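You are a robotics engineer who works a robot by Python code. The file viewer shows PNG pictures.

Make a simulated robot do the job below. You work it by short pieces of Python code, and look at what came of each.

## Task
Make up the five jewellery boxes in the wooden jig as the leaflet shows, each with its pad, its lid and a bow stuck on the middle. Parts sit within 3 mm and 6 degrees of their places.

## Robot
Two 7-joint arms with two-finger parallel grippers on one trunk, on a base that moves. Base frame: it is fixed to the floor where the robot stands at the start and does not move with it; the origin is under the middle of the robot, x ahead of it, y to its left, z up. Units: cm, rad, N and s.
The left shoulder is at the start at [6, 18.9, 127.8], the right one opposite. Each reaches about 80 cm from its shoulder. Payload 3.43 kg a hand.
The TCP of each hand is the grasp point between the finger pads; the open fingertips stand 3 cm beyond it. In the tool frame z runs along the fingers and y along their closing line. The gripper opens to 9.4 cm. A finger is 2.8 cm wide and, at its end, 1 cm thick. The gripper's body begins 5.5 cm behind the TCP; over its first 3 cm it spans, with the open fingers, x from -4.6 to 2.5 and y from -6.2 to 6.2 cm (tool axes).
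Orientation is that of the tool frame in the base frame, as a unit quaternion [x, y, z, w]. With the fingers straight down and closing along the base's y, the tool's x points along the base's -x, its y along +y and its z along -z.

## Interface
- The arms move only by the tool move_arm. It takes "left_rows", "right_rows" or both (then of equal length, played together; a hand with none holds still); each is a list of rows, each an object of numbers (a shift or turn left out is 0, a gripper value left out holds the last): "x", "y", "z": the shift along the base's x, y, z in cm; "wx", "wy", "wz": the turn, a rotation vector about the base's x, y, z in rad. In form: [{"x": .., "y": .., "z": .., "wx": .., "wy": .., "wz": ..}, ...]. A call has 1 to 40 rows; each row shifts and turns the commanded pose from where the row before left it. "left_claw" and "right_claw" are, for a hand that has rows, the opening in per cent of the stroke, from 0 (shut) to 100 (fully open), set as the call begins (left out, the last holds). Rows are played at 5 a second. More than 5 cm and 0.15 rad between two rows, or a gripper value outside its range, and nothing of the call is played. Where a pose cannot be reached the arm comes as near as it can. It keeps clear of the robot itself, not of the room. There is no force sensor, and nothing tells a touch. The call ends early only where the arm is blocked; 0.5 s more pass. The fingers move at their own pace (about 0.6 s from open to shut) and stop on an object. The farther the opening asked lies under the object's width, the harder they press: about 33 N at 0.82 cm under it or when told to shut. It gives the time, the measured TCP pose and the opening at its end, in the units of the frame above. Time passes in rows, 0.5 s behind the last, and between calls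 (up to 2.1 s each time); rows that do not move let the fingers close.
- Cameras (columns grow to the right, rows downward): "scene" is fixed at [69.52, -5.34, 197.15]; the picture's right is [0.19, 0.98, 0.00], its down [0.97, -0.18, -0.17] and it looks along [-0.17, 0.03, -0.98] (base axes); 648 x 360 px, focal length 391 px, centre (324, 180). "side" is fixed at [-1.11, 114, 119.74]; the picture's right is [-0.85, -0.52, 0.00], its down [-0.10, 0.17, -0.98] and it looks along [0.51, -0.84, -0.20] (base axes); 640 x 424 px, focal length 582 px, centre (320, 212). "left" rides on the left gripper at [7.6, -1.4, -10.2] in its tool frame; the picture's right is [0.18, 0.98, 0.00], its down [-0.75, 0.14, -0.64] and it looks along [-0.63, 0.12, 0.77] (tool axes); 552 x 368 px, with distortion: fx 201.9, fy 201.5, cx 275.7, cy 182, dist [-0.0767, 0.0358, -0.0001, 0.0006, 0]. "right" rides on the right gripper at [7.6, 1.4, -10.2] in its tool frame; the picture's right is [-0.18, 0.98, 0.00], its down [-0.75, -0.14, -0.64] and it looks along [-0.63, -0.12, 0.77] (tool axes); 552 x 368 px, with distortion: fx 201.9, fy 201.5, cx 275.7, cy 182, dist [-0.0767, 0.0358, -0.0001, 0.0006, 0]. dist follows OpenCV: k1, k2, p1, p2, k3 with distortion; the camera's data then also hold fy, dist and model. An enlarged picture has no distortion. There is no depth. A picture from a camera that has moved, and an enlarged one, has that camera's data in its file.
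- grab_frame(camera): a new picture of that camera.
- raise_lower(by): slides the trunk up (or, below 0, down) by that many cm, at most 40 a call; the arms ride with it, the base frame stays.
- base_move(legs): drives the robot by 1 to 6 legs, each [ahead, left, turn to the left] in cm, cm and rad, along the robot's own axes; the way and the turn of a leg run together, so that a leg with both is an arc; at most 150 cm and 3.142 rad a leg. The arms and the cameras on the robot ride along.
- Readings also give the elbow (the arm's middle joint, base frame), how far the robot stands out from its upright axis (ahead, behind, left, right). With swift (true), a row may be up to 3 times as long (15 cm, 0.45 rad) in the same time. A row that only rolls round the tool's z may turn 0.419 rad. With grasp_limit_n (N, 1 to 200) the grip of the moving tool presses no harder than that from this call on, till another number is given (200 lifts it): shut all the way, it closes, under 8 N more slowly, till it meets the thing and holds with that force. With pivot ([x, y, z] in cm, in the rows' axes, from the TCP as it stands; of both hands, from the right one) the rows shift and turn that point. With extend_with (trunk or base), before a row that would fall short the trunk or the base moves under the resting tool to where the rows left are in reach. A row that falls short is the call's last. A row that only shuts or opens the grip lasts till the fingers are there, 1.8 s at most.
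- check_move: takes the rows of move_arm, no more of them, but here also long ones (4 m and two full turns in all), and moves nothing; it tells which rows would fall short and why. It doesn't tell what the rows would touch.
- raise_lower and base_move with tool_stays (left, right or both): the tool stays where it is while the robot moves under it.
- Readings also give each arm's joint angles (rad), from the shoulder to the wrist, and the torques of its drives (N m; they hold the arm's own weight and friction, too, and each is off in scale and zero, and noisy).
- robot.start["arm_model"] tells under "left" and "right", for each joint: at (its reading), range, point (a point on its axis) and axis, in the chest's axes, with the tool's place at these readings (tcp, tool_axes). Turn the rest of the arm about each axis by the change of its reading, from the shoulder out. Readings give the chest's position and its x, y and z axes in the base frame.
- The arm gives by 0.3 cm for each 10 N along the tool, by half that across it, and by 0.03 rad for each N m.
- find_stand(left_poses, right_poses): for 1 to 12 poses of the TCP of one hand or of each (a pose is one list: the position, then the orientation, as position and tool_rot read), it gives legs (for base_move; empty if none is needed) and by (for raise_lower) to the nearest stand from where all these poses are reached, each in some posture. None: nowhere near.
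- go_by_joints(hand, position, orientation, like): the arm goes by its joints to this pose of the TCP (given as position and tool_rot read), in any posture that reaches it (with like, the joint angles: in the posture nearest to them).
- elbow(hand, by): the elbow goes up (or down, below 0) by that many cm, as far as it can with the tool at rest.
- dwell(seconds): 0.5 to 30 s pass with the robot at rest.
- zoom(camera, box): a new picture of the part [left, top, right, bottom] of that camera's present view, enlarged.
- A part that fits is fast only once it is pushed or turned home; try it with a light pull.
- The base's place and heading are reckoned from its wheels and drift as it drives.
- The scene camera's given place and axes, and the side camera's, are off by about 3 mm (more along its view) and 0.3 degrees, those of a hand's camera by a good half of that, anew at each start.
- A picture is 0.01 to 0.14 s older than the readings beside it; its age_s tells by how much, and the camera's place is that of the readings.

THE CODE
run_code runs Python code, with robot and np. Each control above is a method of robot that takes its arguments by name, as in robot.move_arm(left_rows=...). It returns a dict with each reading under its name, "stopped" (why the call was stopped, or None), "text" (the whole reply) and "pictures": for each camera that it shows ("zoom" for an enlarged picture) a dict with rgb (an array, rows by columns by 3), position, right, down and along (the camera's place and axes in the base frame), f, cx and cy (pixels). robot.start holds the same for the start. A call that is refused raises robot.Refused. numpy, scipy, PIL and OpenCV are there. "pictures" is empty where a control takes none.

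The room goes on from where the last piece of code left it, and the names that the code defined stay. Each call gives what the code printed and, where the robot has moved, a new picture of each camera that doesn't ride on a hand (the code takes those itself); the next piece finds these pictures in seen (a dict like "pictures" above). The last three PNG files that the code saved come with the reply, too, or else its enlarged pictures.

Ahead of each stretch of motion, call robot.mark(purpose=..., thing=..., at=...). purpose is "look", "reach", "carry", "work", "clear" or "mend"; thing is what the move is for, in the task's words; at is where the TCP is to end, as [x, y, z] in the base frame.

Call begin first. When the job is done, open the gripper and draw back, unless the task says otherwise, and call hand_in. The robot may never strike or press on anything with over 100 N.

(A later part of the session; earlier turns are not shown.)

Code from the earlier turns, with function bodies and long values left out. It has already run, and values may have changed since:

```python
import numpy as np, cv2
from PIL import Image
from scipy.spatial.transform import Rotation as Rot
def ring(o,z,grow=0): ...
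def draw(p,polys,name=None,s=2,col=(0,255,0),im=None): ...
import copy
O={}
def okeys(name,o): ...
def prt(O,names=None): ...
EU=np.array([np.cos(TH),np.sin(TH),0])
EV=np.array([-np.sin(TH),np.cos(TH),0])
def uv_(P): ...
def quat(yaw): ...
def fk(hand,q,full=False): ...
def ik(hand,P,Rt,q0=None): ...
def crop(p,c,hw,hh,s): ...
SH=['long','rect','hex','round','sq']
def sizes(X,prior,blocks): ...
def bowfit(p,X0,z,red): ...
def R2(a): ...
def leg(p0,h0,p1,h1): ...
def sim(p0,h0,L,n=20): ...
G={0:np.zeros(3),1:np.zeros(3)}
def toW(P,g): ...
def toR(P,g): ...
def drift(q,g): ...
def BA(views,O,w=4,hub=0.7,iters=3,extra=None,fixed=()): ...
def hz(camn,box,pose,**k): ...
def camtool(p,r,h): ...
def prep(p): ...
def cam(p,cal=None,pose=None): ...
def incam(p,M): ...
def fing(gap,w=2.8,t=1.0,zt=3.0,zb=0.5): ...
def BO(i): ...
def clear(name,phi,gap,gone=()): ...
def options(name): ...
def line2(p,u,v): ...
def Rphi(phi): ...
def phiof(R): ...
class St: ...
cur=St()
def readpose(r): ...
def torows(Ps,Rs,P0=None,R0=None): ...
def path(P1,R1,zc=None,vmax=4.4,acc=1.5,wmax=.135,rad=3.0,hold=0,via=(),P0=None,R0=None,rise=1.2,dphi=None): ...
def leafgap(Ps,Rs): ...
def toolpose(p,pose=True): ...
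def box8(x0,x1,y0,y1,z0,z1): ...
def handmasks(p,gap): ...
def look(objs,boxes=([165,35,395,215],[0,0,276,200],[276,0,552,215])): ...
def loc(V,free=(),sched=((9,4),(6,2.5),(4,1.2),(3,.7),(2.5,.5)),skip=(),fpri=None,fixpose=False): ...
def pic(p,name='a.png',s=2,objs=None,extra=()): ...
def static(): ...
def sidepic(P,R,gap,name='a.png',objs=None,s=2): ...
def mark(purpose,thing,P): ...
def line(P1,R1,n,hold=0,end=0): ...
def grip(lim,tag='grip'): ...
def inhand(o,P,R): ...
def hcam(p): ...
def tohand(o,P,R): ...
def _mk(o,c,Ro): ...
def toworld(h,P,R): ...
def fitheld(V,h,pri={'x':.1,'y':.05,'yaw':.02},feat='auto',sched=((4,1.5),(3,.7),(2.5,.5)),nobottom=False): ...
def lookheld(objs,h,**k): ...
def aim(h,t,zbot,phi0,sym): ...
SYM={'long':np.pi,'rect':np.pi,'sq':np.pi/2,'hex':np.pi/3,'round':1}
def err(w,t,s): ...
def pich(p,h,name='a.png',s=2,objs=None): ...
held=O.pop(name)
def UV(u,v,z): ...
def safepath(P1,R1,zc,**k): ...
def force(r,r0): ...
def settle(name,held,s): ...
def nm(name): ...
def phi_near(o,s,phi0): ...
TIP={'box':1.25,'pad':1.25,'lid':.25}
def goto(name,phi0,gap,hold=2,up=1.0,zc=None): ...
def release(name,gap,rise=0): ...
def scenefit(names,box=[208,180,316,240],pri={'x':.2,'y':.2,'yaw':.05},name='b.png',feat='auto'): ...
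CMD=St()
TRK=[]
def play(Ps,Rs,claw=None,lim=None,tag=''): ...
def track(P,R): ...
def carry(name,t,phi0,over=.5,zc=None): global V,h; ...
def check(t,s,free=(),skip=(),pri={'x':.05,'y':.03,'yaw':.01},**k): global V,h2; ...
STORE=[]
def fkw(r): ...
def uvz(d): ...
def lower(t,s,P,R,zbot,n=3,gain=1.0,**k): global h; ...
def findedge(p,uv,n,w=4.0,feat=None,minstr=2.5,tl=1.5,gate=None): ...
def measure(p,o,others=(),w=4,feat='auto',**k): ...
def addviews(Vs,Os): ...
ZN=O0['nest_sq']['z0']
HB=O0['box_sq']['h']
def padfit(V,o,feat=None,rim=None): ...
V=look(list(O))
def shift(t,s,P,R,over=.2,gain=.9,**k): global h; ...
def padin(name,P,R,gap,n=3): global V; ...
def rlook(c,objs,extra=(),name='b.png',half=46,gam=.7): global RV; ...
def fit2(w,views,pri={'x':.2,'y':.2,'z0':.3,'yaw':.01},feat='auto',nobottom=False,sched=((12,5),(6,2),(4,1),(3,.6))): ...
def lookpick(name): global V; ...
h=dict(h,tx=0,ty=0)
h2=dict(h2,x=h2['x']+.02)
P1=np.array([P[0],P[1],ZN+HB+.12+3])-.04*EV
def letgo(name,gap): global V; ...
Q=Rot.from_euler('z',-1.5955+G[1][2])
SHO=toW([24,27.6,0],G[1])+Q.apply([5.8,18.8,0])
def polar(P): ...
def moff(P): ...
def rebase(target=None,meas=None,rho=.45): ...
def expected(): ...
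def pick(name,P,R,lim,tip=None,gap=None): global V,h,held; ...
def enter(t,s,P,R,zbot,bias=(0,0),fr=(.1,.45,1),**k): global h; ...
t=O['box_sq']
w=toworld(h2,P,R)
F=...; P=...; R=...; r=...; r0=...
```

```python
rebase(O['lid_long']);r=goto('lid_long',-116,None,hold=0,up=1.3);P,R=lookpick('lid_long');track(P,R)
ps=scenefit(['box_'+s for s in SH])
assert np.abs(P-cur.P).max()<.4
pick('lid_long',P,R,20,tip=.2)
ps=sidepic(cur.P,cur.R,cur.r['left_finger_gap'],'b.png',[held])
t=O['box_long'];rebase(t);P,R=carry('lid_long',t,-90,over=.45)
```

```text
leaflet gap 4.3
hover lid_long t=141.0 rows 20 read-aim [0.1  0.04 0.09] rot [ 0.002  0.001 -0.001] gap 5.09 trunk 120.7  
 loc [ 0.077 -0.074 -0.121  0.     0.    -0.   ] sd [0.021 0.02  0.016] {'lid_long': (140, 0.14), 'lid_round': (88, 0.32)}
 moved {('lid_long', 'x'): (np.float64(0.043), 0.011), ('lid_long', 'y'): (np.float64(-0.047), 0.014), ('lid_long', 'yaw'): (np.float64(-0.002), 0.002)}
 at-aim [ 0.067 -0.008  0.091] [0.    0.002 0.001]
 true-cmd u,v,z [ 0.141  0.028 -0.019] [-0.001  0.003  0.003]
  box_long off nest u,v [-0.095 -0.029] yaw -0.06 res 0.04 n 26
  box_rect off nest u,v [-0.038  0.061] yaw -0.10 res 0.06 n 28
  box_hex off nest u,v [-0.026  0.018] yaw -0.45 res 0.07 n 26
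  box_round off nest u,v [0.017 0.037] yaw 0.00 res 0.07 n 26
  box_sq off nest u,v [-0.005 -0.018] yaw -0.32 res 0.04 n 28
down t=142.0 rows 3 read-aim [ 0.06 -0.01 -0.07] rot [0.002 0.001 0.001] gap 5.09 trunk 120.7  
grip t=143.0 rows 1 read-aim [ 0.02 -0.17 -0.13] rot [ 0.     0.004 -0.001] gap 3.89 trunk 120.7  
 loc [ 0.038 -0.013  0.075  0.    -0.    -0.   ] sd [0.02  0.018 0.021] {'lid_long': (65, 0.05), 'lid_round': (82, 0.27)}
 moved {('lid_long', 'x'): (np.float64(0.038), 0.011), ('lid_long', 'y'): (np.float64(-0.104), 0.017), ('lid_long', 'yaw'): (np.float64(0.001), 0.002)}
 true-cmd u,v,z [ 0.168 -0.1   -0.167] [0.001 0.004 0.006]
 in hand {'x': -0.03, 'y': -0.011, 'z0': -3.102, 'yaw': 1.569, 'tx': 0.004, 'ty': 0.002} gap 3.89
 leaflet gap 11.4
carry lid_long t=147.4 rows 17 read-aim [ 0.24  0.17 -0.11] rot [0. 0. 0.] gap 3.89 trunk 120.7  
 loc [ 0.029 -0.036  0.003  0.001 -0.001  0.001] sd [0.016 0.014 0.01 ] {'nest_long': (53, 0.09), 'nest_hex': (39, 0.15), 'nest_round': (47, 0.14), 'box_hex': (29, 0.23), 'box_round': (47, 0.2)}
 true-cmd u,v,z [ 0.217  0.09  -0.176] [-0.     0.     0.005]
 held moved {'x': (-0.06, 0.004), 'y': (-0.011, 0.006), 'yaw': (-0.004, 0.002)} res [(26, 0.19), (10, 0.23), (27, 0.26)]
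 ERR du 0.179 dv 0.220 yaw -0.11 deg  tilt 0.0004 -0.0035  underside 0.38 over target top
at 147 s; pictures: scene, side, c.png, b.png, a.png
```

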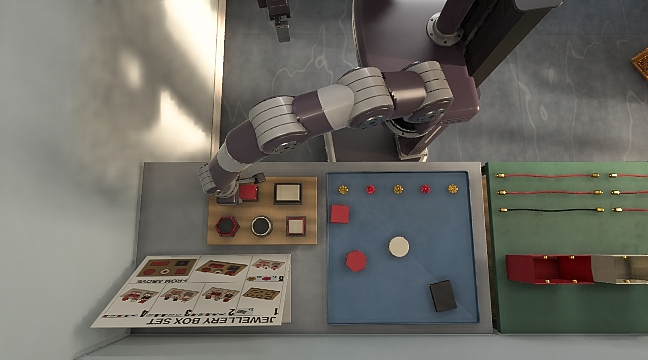

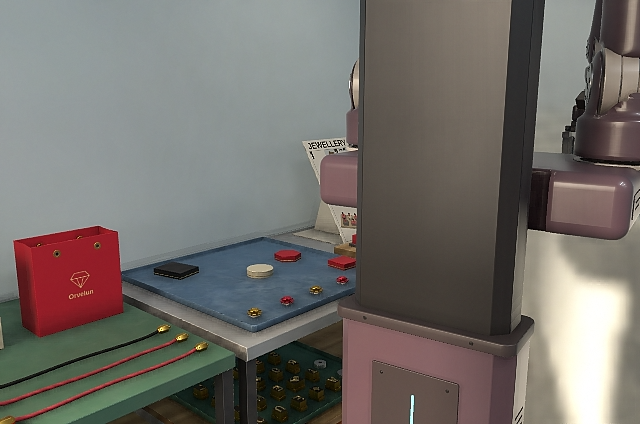

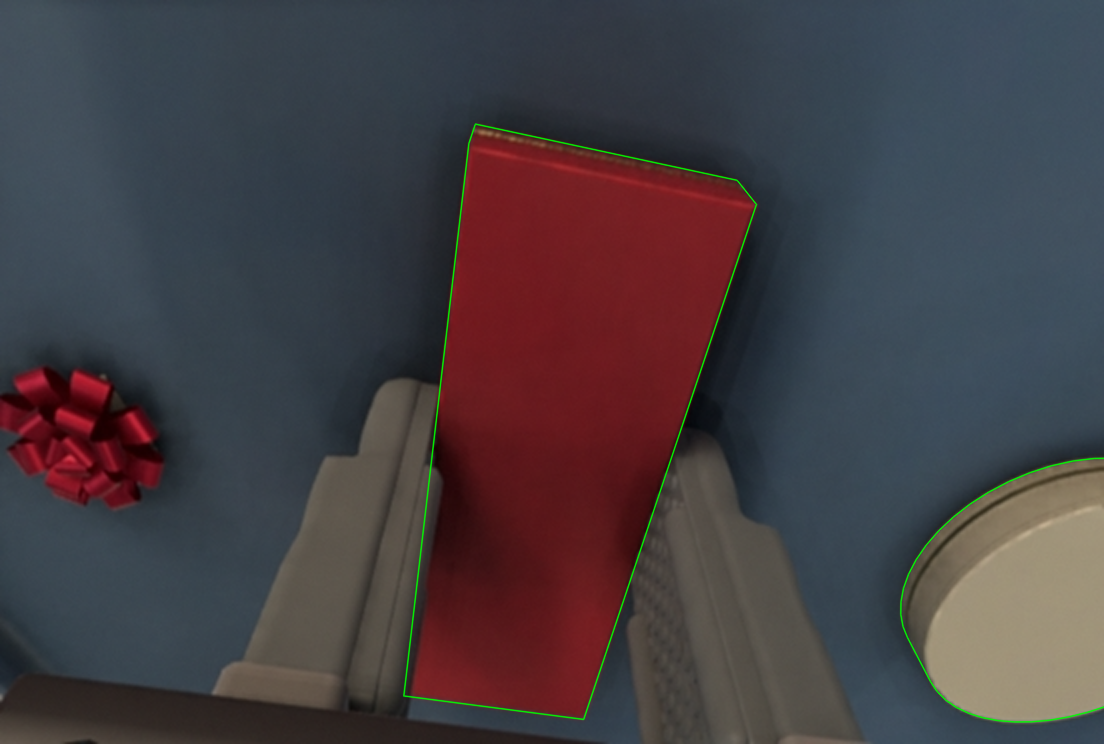

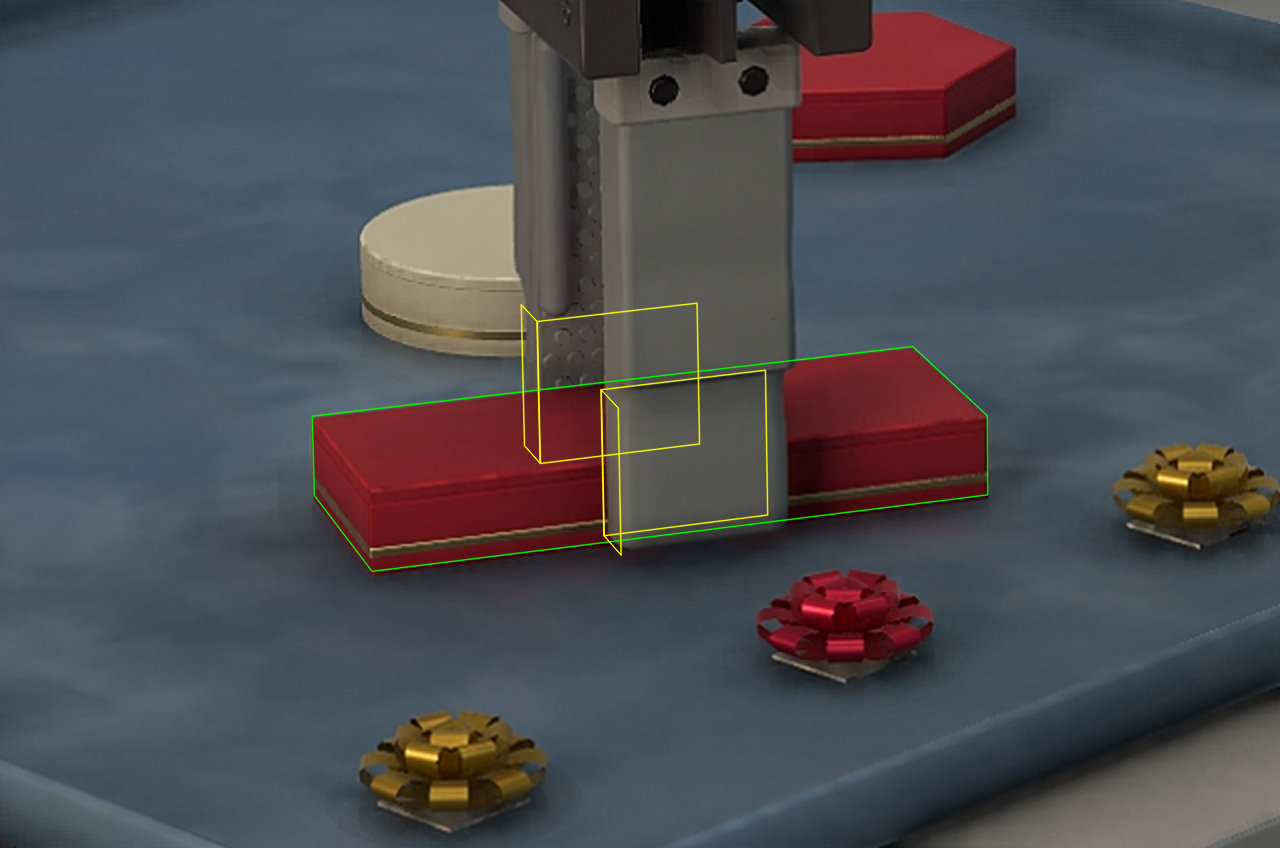

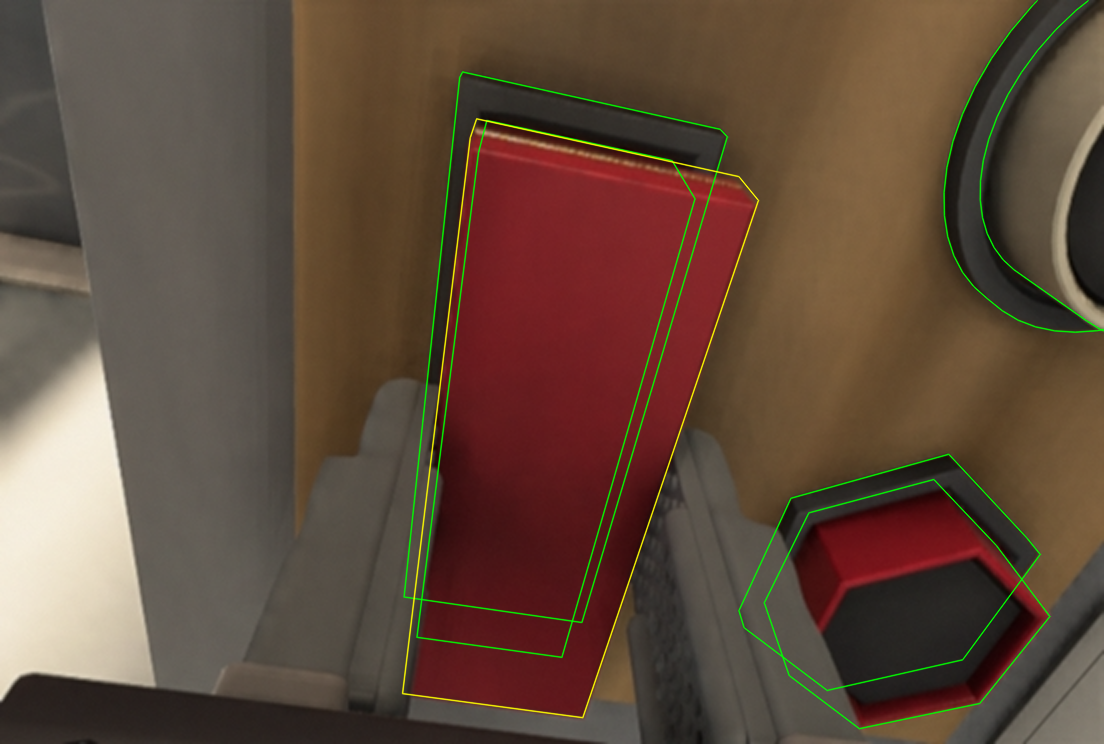

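```python
h=h2=dict(h2,x=-.065,tx=0,ty=0)
def shift(t,s,P,R,over=.25,rho=.7,**k):
    global h
    h=h2;w=toworld(h,P,R)
    a=0 if s=='round' else (w['yaw']-t['yaw']+SYM[s]/2)%SYM[s]-SYM[s]/2
    P1=P+[t['x']-w['x'],t['y']-w['y'],min(0,t['z0']+t['h']+over-w['z0'])]
    rebase(meas=P,rho=rho);cur.P[2]=P[2];cur.R=R;d=P1-cur.P;R1=Rot.from_euler('z',-a*.6)*R
    play([cur.P+d*.6,cur.P+d],[R1]*2,tag='shift')
    return check(t,s,**k)
P,R=shift(t,'long',P,R,pri={'x':.02,'y':.02,'yaw':.005})
w=toworld(h2,P,R)
pr=rlook([t['x'],t['y'],ZN+3],['box_long'],[w],half=80)
```

```text
shift t=148.1 rows 2 read-aim [ 0.07 -0.06  0.12] rot [ 0.001 -0.001 -0.003] gap 3.89 trunk 120.7  
 loc [-0.02  -0.023  0.082  0.    -0.001  0.001] sd [0.016 0.014 0.01 ] {'nest_long': (38, 0.08), 'nest_hex': (39, 0.15), 'nest_round': (46, 0.13), 'box_hex': (32, 0.18), 'box_round': (46, 0.21)}
 true-cmd u,v,z [ 0.17   0.066 -0.075] [ 0.001 -0.     0.004]
 held moved {'x': (0.023, 0.007), 'y': (0.001, 0.005), 'yaw': (0.0, 0.001)} res [(15, 0.18), (4, 0.09), (15, 0.15)]
 ERR du 0.013 dv 0.005 yaw -0.13 deg  tilt 0.0002 0.0001  underside 0.35 over target top
 loc [-0.096  0.039  0.07   0.001 -0.     0.001] sd [0.044 0.052 0.054] {'nest_long': (27, 0.16), 'nest_rect': (19, 0.05), 'nest_hex': (7, 0.19), 'nest_round': (19, 0.11), 'box_rect': (17, 0.14), 'box_hex': (8, 0.24), 'box_round': (3, 0.52)}
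at 148 s; pictures: scene, side, a.png, b.png
```

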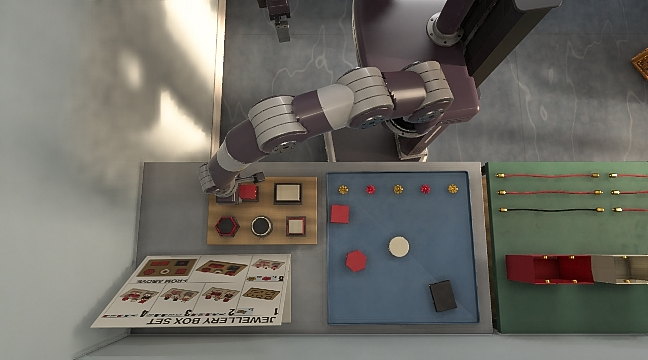

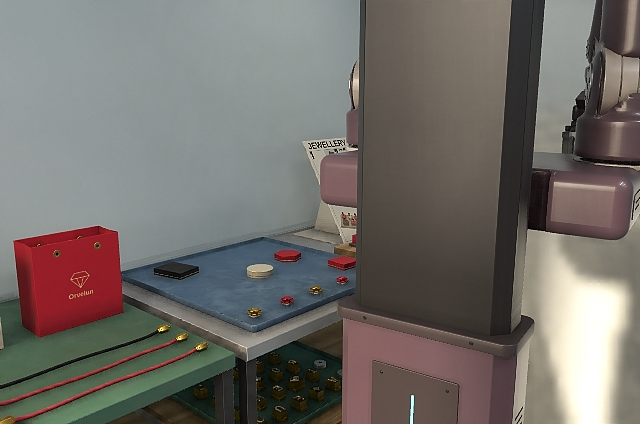

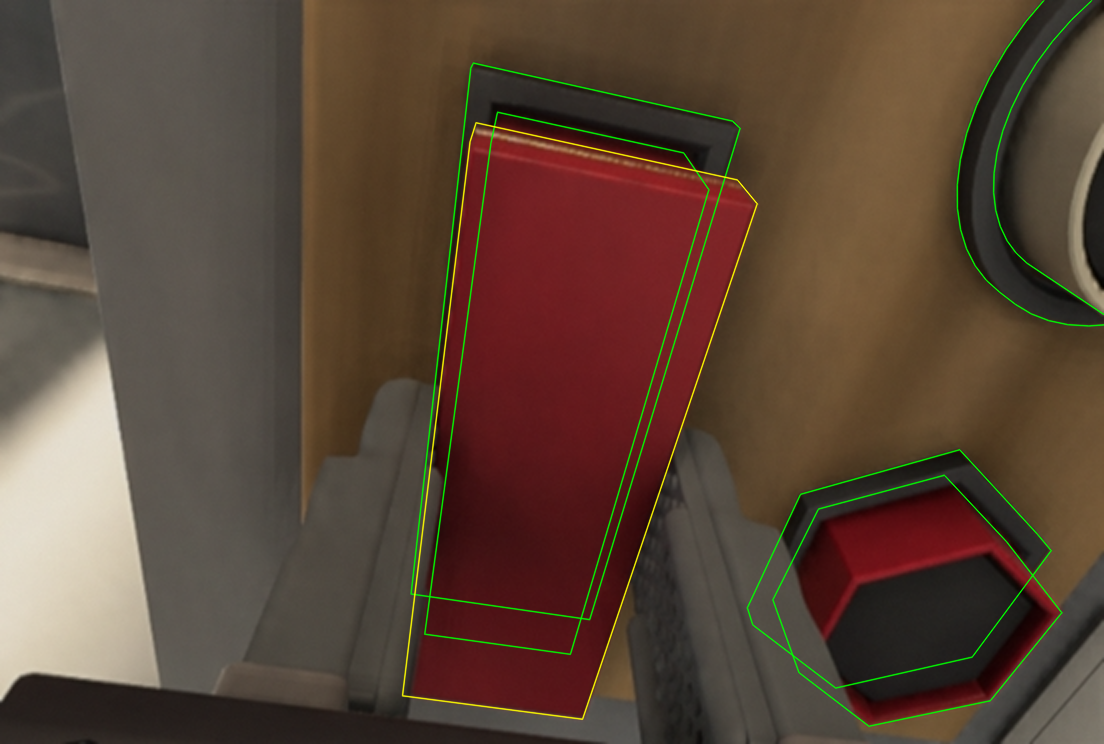

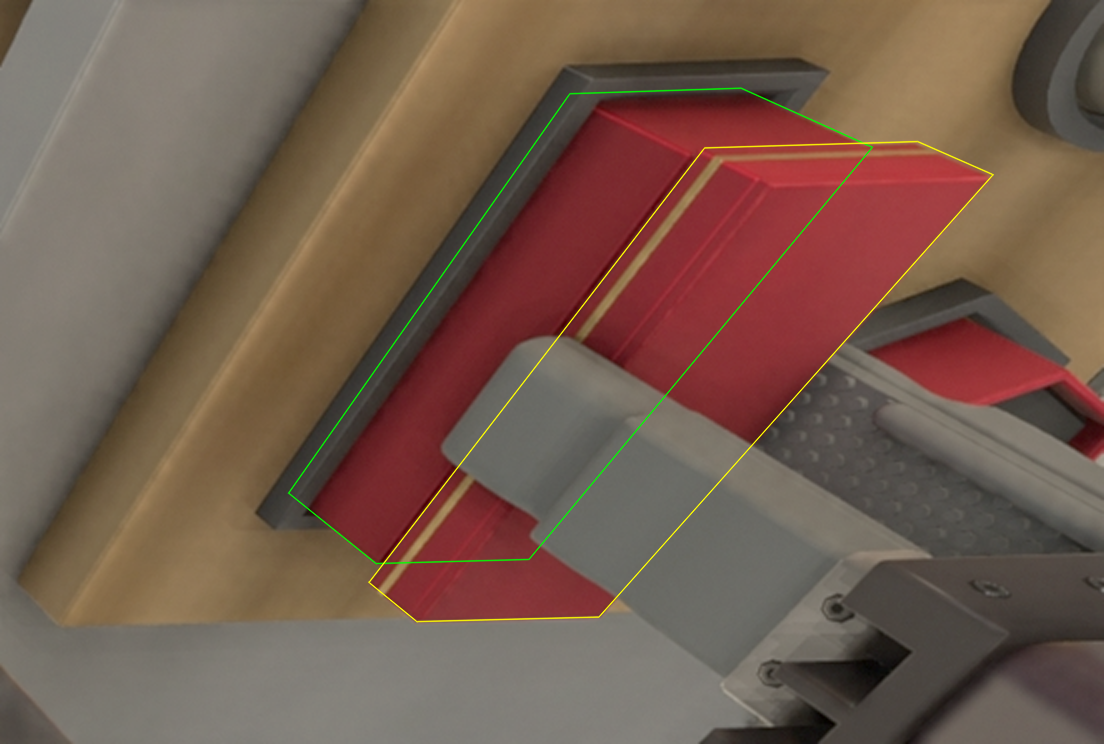

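```python
rfree=cur.r
P,R,F=enter(t,'long',P,R,ZN+HB-.4,bias=(-.04,-.045),fr=(.3,.7,1),pri={'x':.02,'y':.02,'yaw':.005})
pr=rlook([t['x'],t['y'],ZN+3],['box_long'],[toworld(h,P,R)],half=80)
```

```text
enter t=148.9 rows 3 read-aim [ 0.2  -0.09 -0.13] rot [-0.    -0.    -0.003] gap 3.89 trunk 120.7  
 dtau [-0.1  -0.86 -0.03  0.25 -0.1  -0.19  0.07] push u,v,z [-0.5  1.   2.1]
 loc [-0.101  0.072  0.154  0.001 -0.001 -0.   ] sd [0.015 0.013 0.009] {'nest_long': (53, 0.08), 'nest_hex': (40, 0.17), 'nest_round': (46, 0.14), 'box_hex': (30, 0.19), 'box_round': (46, 0.14)}
 true-cmd u,v,z [ 0.217 -0.029 -0.176] [0.001 0.001 0.002]
 held moved {'x': (-0.071, 0.004), 'y': (-0.001, 0.005), 'yaw': (0.001, 0.001)} res [(23, 0.2), (10, 0.14), (25, 0.19)]
 ERR du 0.083 dv 0.007 yaw -0.09 deg  tilt 0.0003 0.0010  underside -0.50 over target top
 loc [-0.087  0.039  0.083  0.001 -0.     0.001] sd [0.043 0.052 0.054] {'nest_long': (27, 0.14), 'nest_rect': (19, 0.07), 'nest_hex': (11, 0.14), 'nest_round': (19, 0.14), 'box_rect': (16, 0.17), 'box_hex': (8, 0.19), 'box_round': (3, 0.56)}
at 149 s; pictures: scene, side, a.png, b.png
```

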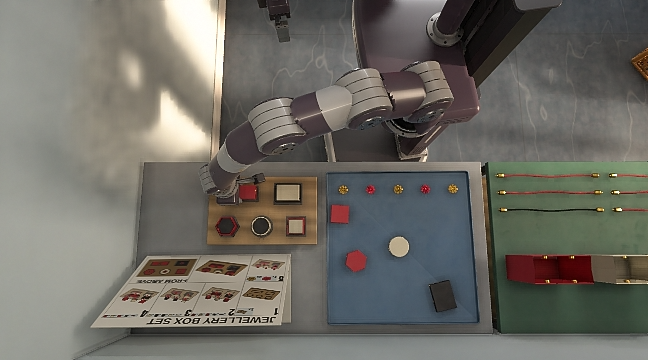

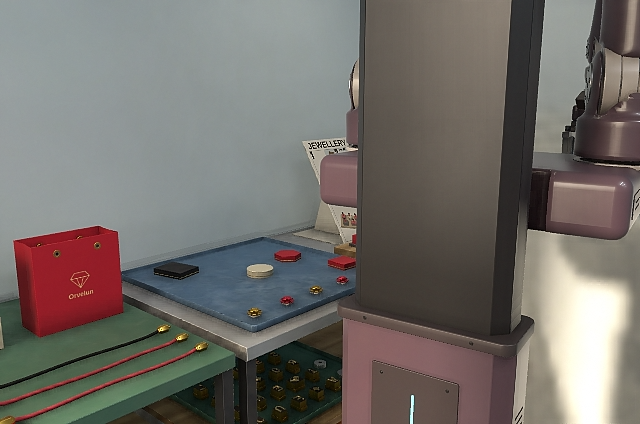

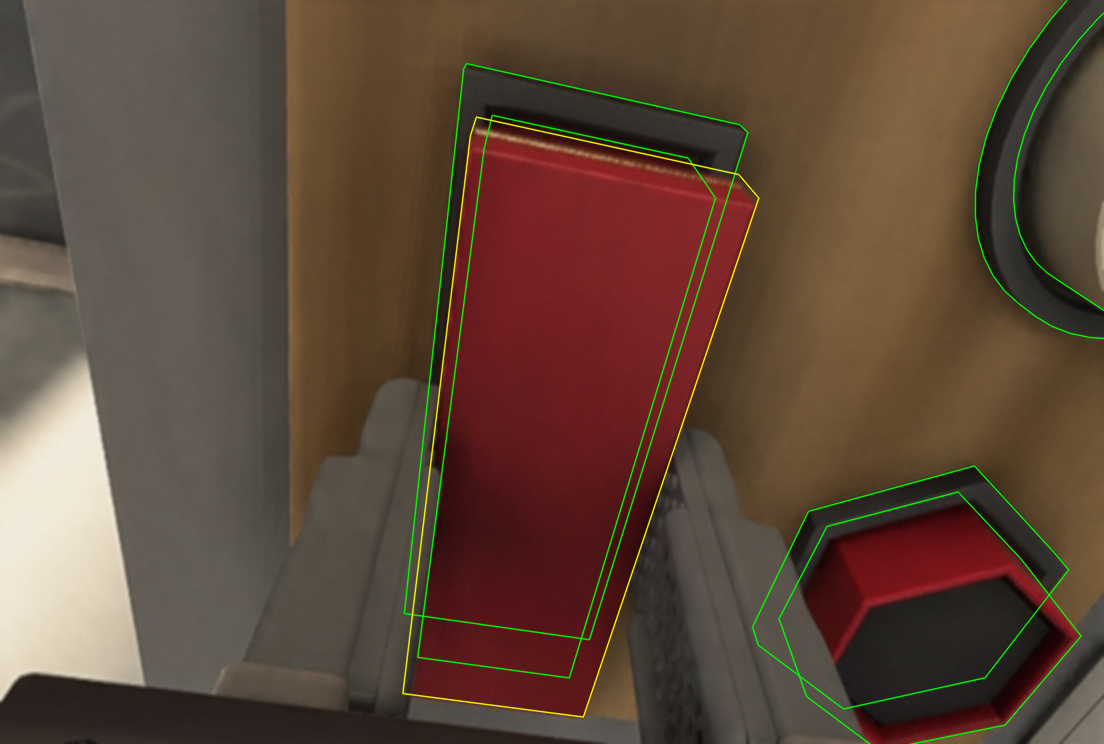

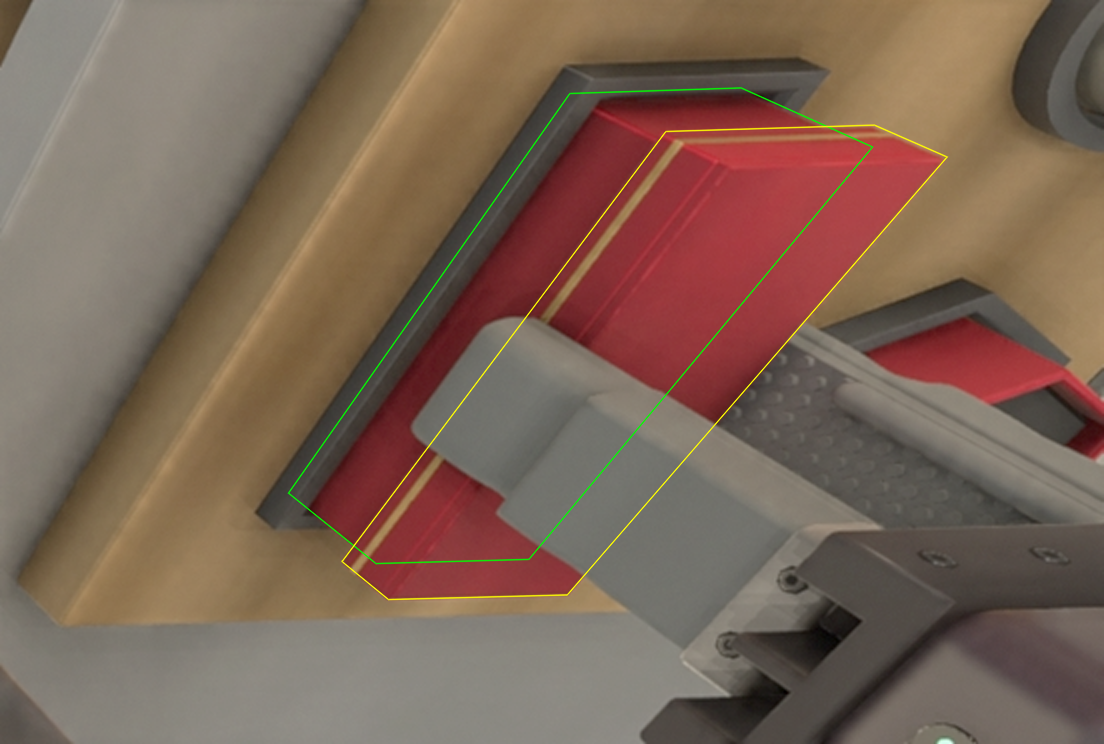

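```python
def state(t,s,tag=''):
    global V
    V=lookheld(list(O),h);P,R=loc(V,skip=['box_'+s]);track(P,R);w=toworld(h,P,R);err(w,t,s);pich(V[0],h);return P,R,w
cur.P,cur.R=P,R;w=toworld(h,P,R)
P1=P+[0,0,ZN+HB-1.5-w['z0']]-.02*EU;mark('work',nm('lid_long'),P1)
r=play(*line(P1,R,3),tag='press');F=force(r,rfree)
P,R,w=state(t,'long');pr=rlook([t['x'],t['y'],ZN+3],['box_long'],[w],half=80)
```

```text
press t=149.8 rows 3 read-aim [-0.13 -0.01  0.42] rot [-0.003 -0.001 -0.001] gap 3.89 trunk 120.6  
 dtau [ 0.15  2.8   1.87  0.85 -0.12 -0.19  0.11] push u,v,z [ 0.6 -0.6 -6.4]
 loc [-0.04  -0.059  0.081  0.    -0.001 -0.   ] sd [0.015 0.013 0.009] {'nest_long': (51, 0.07), 'nest_hex': (42, 0.2), 'nest_round': (45, 0.14), 'box_hex': (25, 0.25), 'box_round': (44, 0.29)}
 true-cmd u,v,z [ 0.172 -0.032  0.173] [-0.    -0.001  0.002]
 ERR du 0.024 dv -0.067 yaw -0.12 deg  tilt -0.0007 -0.0006  underside -1.15 over target top
 loc [-0.036 -0.054  0.228  0.001 -0.001  0.   ] sd [0.043 0.051 0.053] {'nest_long': (28, 0.09), 'nest_rect': (19, 0.03), 'nest_hex': (9, 0.09), 'nest_round': (19, 0.07), 'box_rect': (17, 0.13), 'box_hex': (8, 0.26), 'box_round': (3, 0.27)}
at 150 s; pictures: scene, side, a.png, b.png
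```

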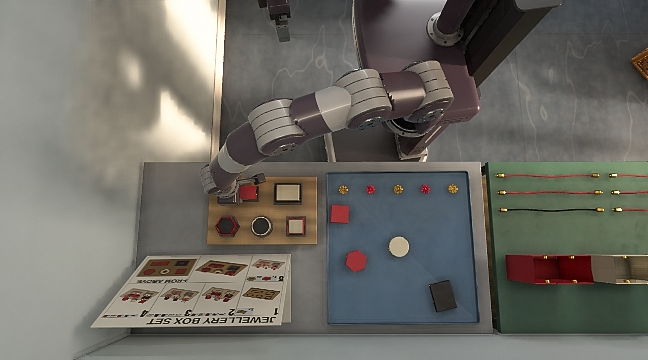

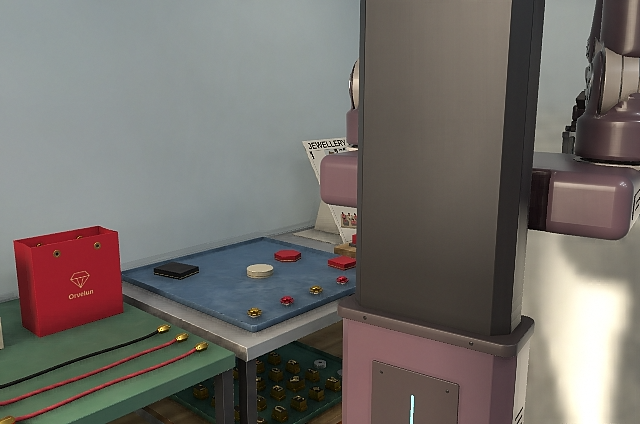

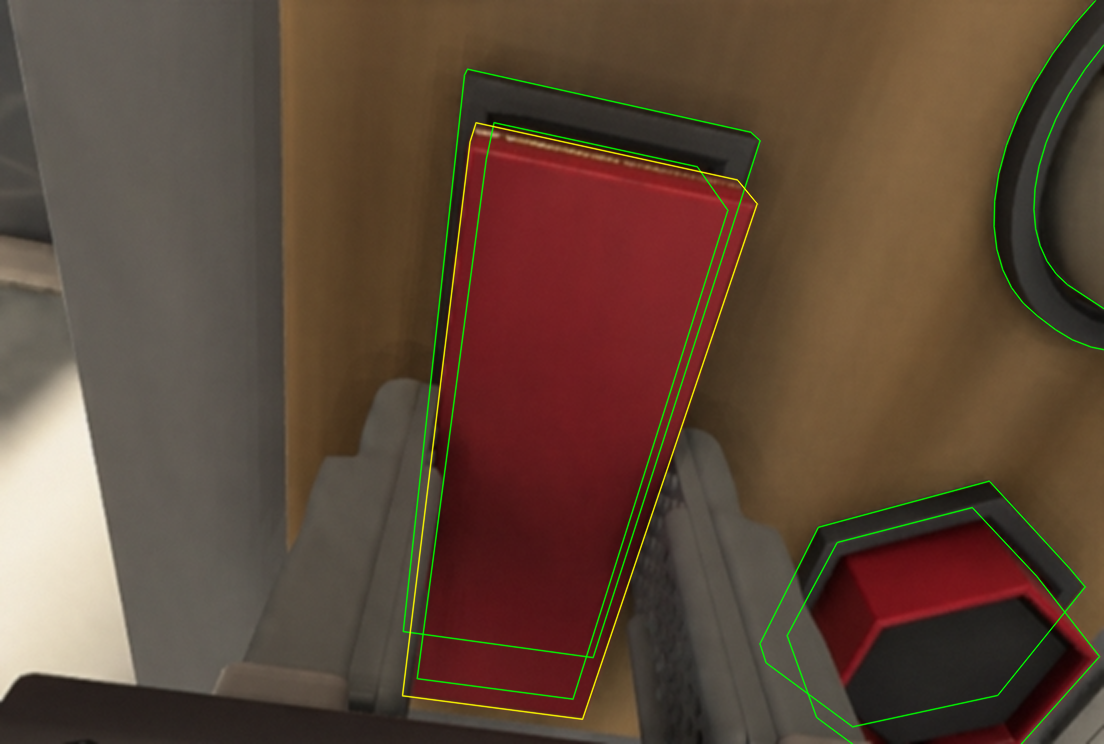

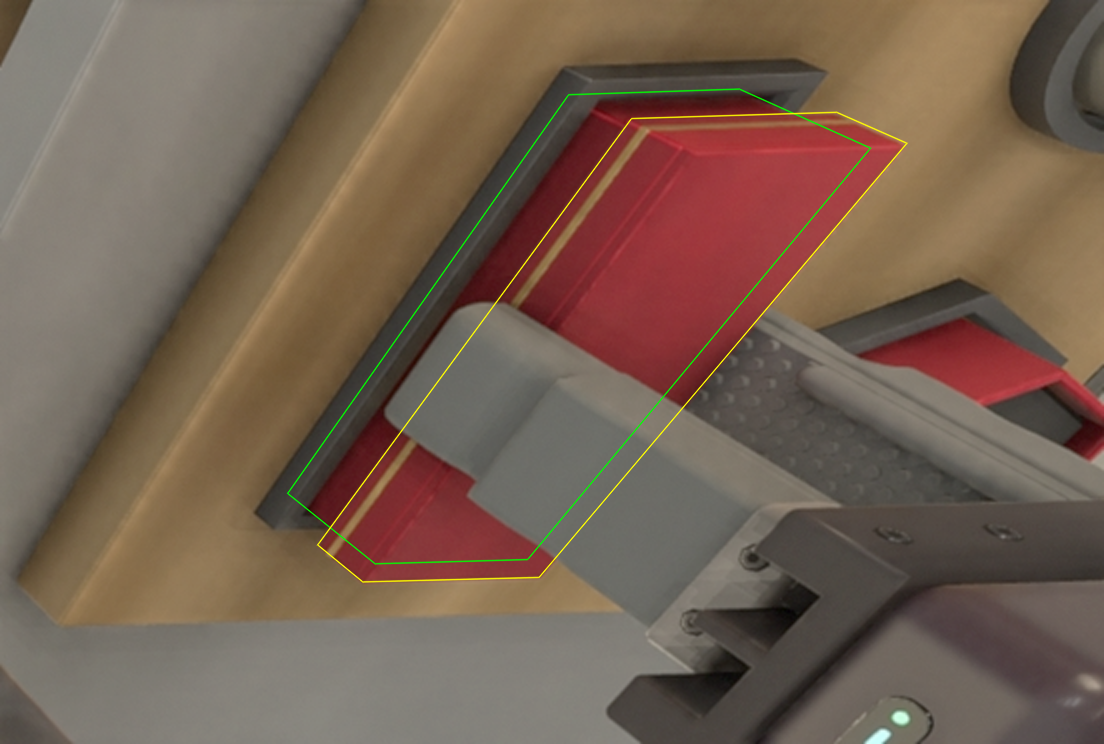

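```python
Pseat=P.copy();cmdseat=cur.P+[0,0,.35]
r=play(*line(cur.P-[0,0,.3],cur.R,2),tag='press');F=force(r,rfree)
P,R,w=state(t,'long')
mark('work',nm('lid_long'),Pseat+[0,0,.3])
r=play(*line(cmdseat+[0,0,.3],cur.R,3),tag='pull');F=force(r,rfree)
P,R,w=state(t,'long');pr0=pr;pr=rlook([t['x'],t['y'],ZN+3],['box_long'],[w],half=80)
a=pr0['rgb'][10:130,260:480];b=pr['rgb'][10:130,260:480]
Image.fromarray(np.vstack([a,b])).resize((1100,1200),Image.LANCZOS).save('c.png')
```

```text
press t=150.5 rows 2 read-aim [-0.13 -0.01  0.71] rot [-0.002 -0.002 -0.001] gap 3.89 trunk 120.6  
 dtau [-1.15  5.87  4.64  2.6   0.2  -0.34  0.06] push u,v,z [ -2.4  -0.3 -12.3]
 loc [-0.     0.073 -0.048  0.001 -0.001  0.   ] sd [0.015 0.013 0.009] {'nest_long': (52, 0.09), 'nest_hex': (42, 0.18), 'nest_round': (45, 0.19), 'box_hex': (25, 0.3), 'box_round': (44, 0.18)}
 true-cmd u,v,z [ 0.178 -0.033  0.467] [-0.002 -0.001  0.003]
 ERR du 0.031 dv -0.072 yaw -0.11 deg  tilt -0.0021 -0.0010  underside -1.16 over target top
pull t=151.6 rows 3 read-aim [0.06 0.15 0.05] rot [-0.    -0.001 -0.001] gap 3.89 trunk 120.6  
 dtau [ 0.01  0.32 -0.09 -0.01 -0.11  0.02  0.03] push u,v,z [ 0.2 -0.4 -0.7]
 loc [-0.028  0.039  0.089  0.    -0.001  0.001] sd [0.015 0.013 0.011] {'nest_long': (36, 0.09), 'nest_hex': (40, 0.19), 'nest_round': (47, 0.12), 'box_hex': (25, 0.22), 'box_round': (46, 0.19)}
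 true-cmd u,v,z [ 0.115  0.094 -0.154] [ 0.    -0.001  0.003]
 ERR du -0.034 dv 0.060 yaw -0.11 deg  tilt -0.0003 -0.0006  underside -0.83 over target top
 loc [-0.069  0.04   0.043 -0.001  0.     0.   ] sd [0.043 0.052 0.053] {'nest_long': (27, 0.1), 'nest_rect': (19, 0.07), 'nest_hex': (12, 0.12), 'nest_round': (19, 0.07), 'box_rect': (17, 0.12), 'box_hex': (8, 0.18), 'box_round': (3, 0.41)}
at 152 s; pictures: scene, side, a.png, b.png, c.png
```

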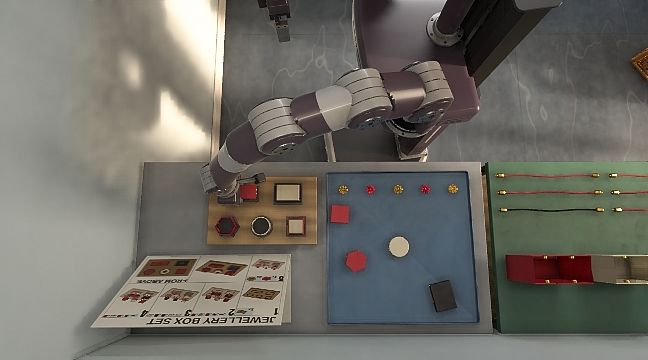

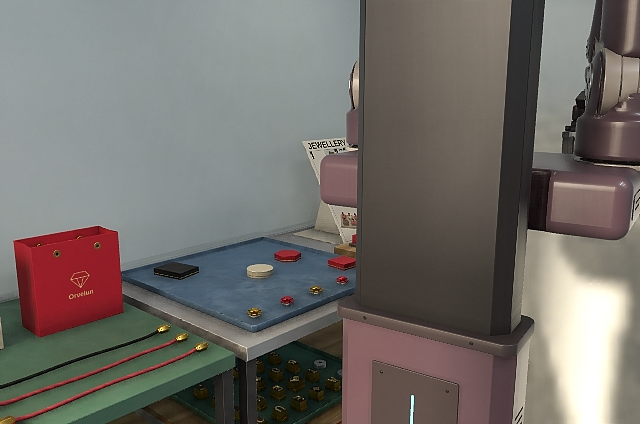

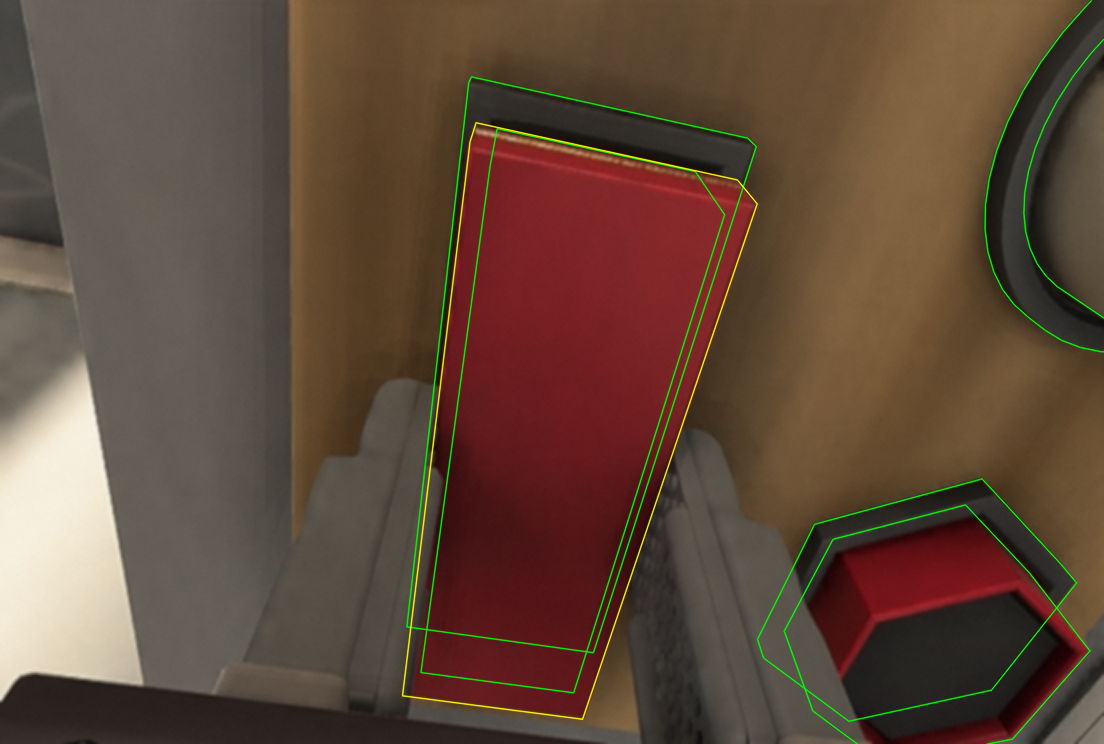

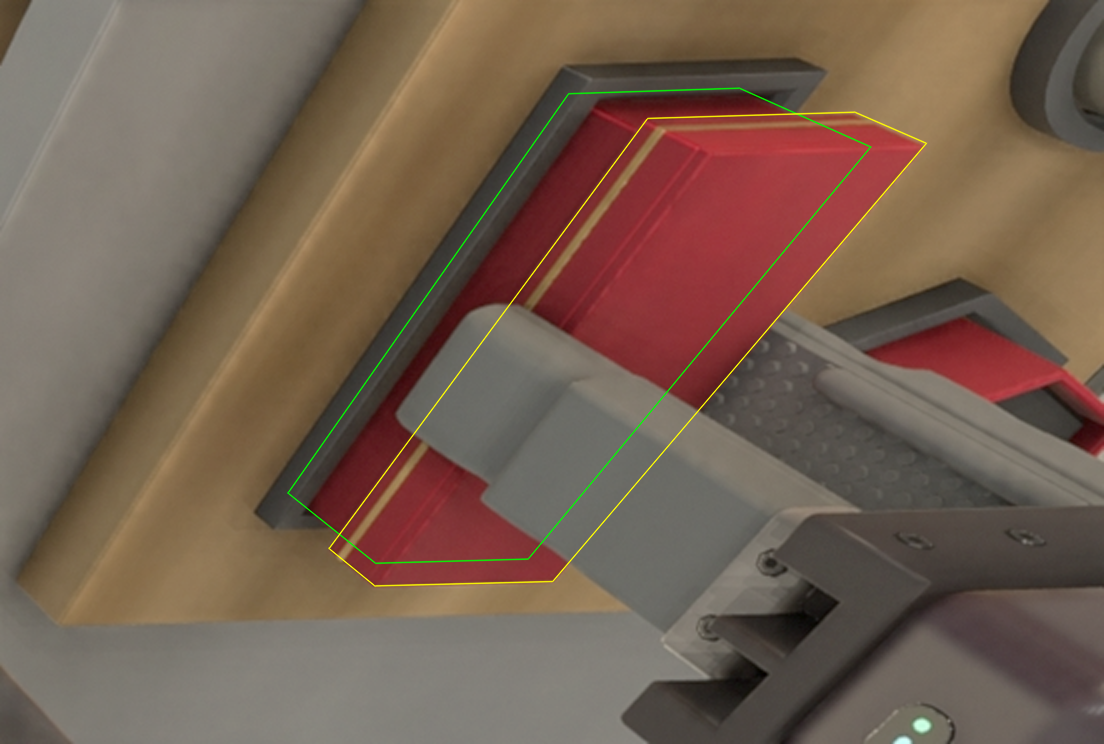

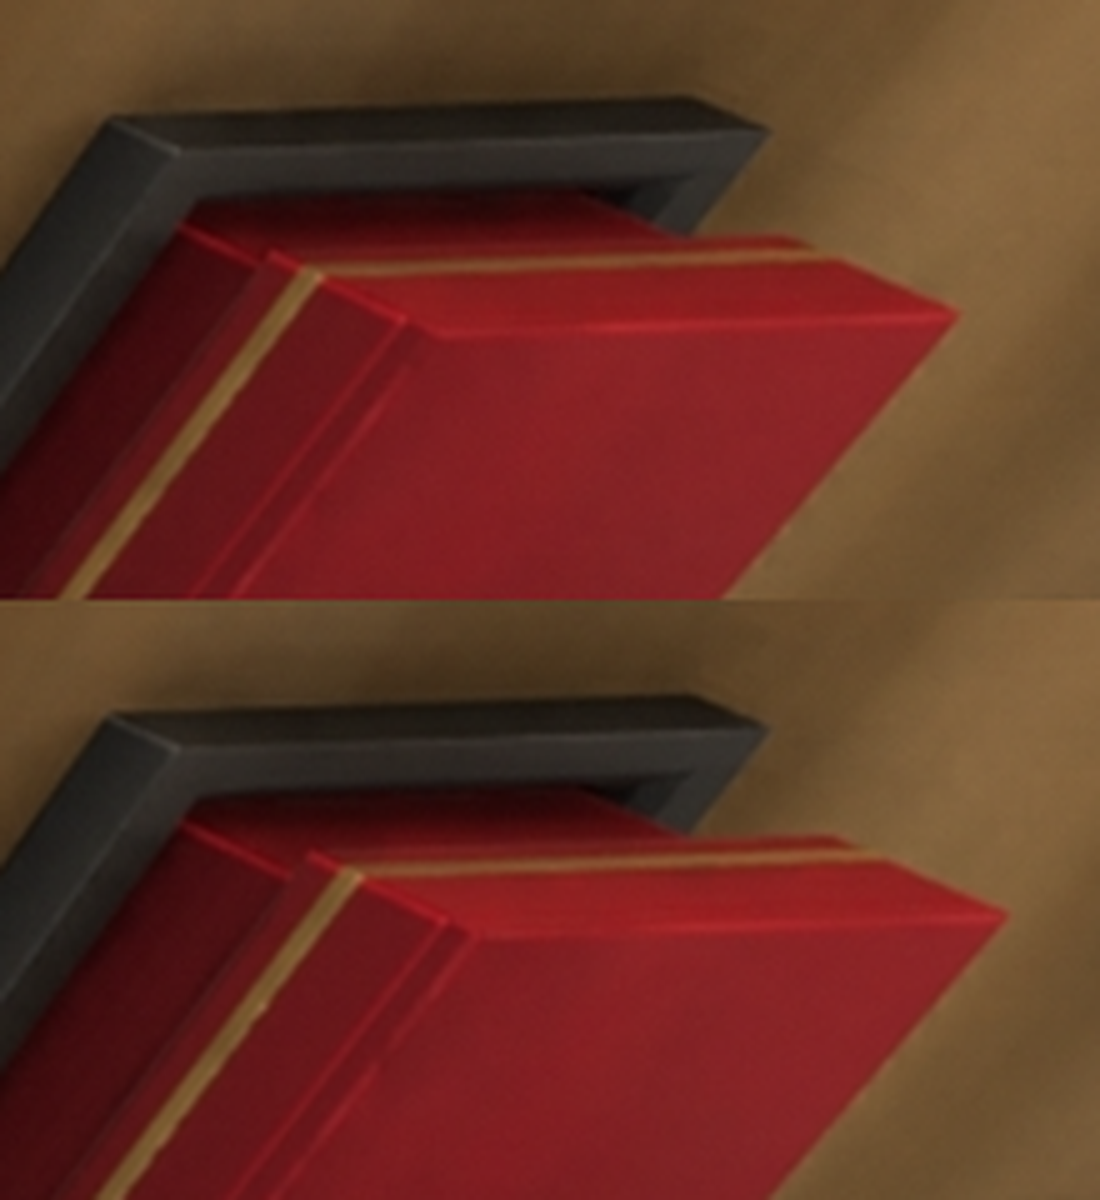

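```python
def warp_to(p,ref):
    # same camera place: align on the nest corner by phase of the static part
    a=cv2.cvtColor(ref['rgb'],cv2.COLOR_RGB2GRAY).astype(np.float32);b=cv2.cvtColor(p['rgb'],cv2.COLOR_RGB2GRAY).astype(np.float32)
    m=np.zeros(a.shape,np.uint8);m[20:48,270:425]=255;m[40:330,0:120]=255;m[0:70,500:552]=255
    M=np.eye(2,3,dtype=np.float32);cc,M=cv2.findTransformECC(a,b,M,cv2.MOTION_TRANSLATION,(3,100,1e-6),m,3);print(cc,M[:,2])
    return cv2.warpAffine(p['rgb'],M,a.shape[::-1],flags=cv2.INTER_CUBIC|cv2.WARP_INVERSE_MAP)
b=warp_to(pr,pr0);a=pr0['rgb']
def g(x): return (255*(x/255.)**.6).astype(np.uint8)
ov=np.stack([g(a)[...,0],g(b)[...,0],g(b)[...,0]],-1)
def big(x,sl): return cv2.resize(x[sl],None,fx=6,fy=6,interpolation=cv2.INTER_CUBIC)
s1=np.s_[25:85,275:425];s2=np.s_[235:295,120:200]
Image.fromarray(np.vstack([np.hstack([big(x,s1),big(x,s2)]) for x in (g(a),g(b),ov)])).save('a.png')
```

```text
0.9989071994060552 [ 0.075 -0.48 ]
at 152 s; pictures: a.png
```

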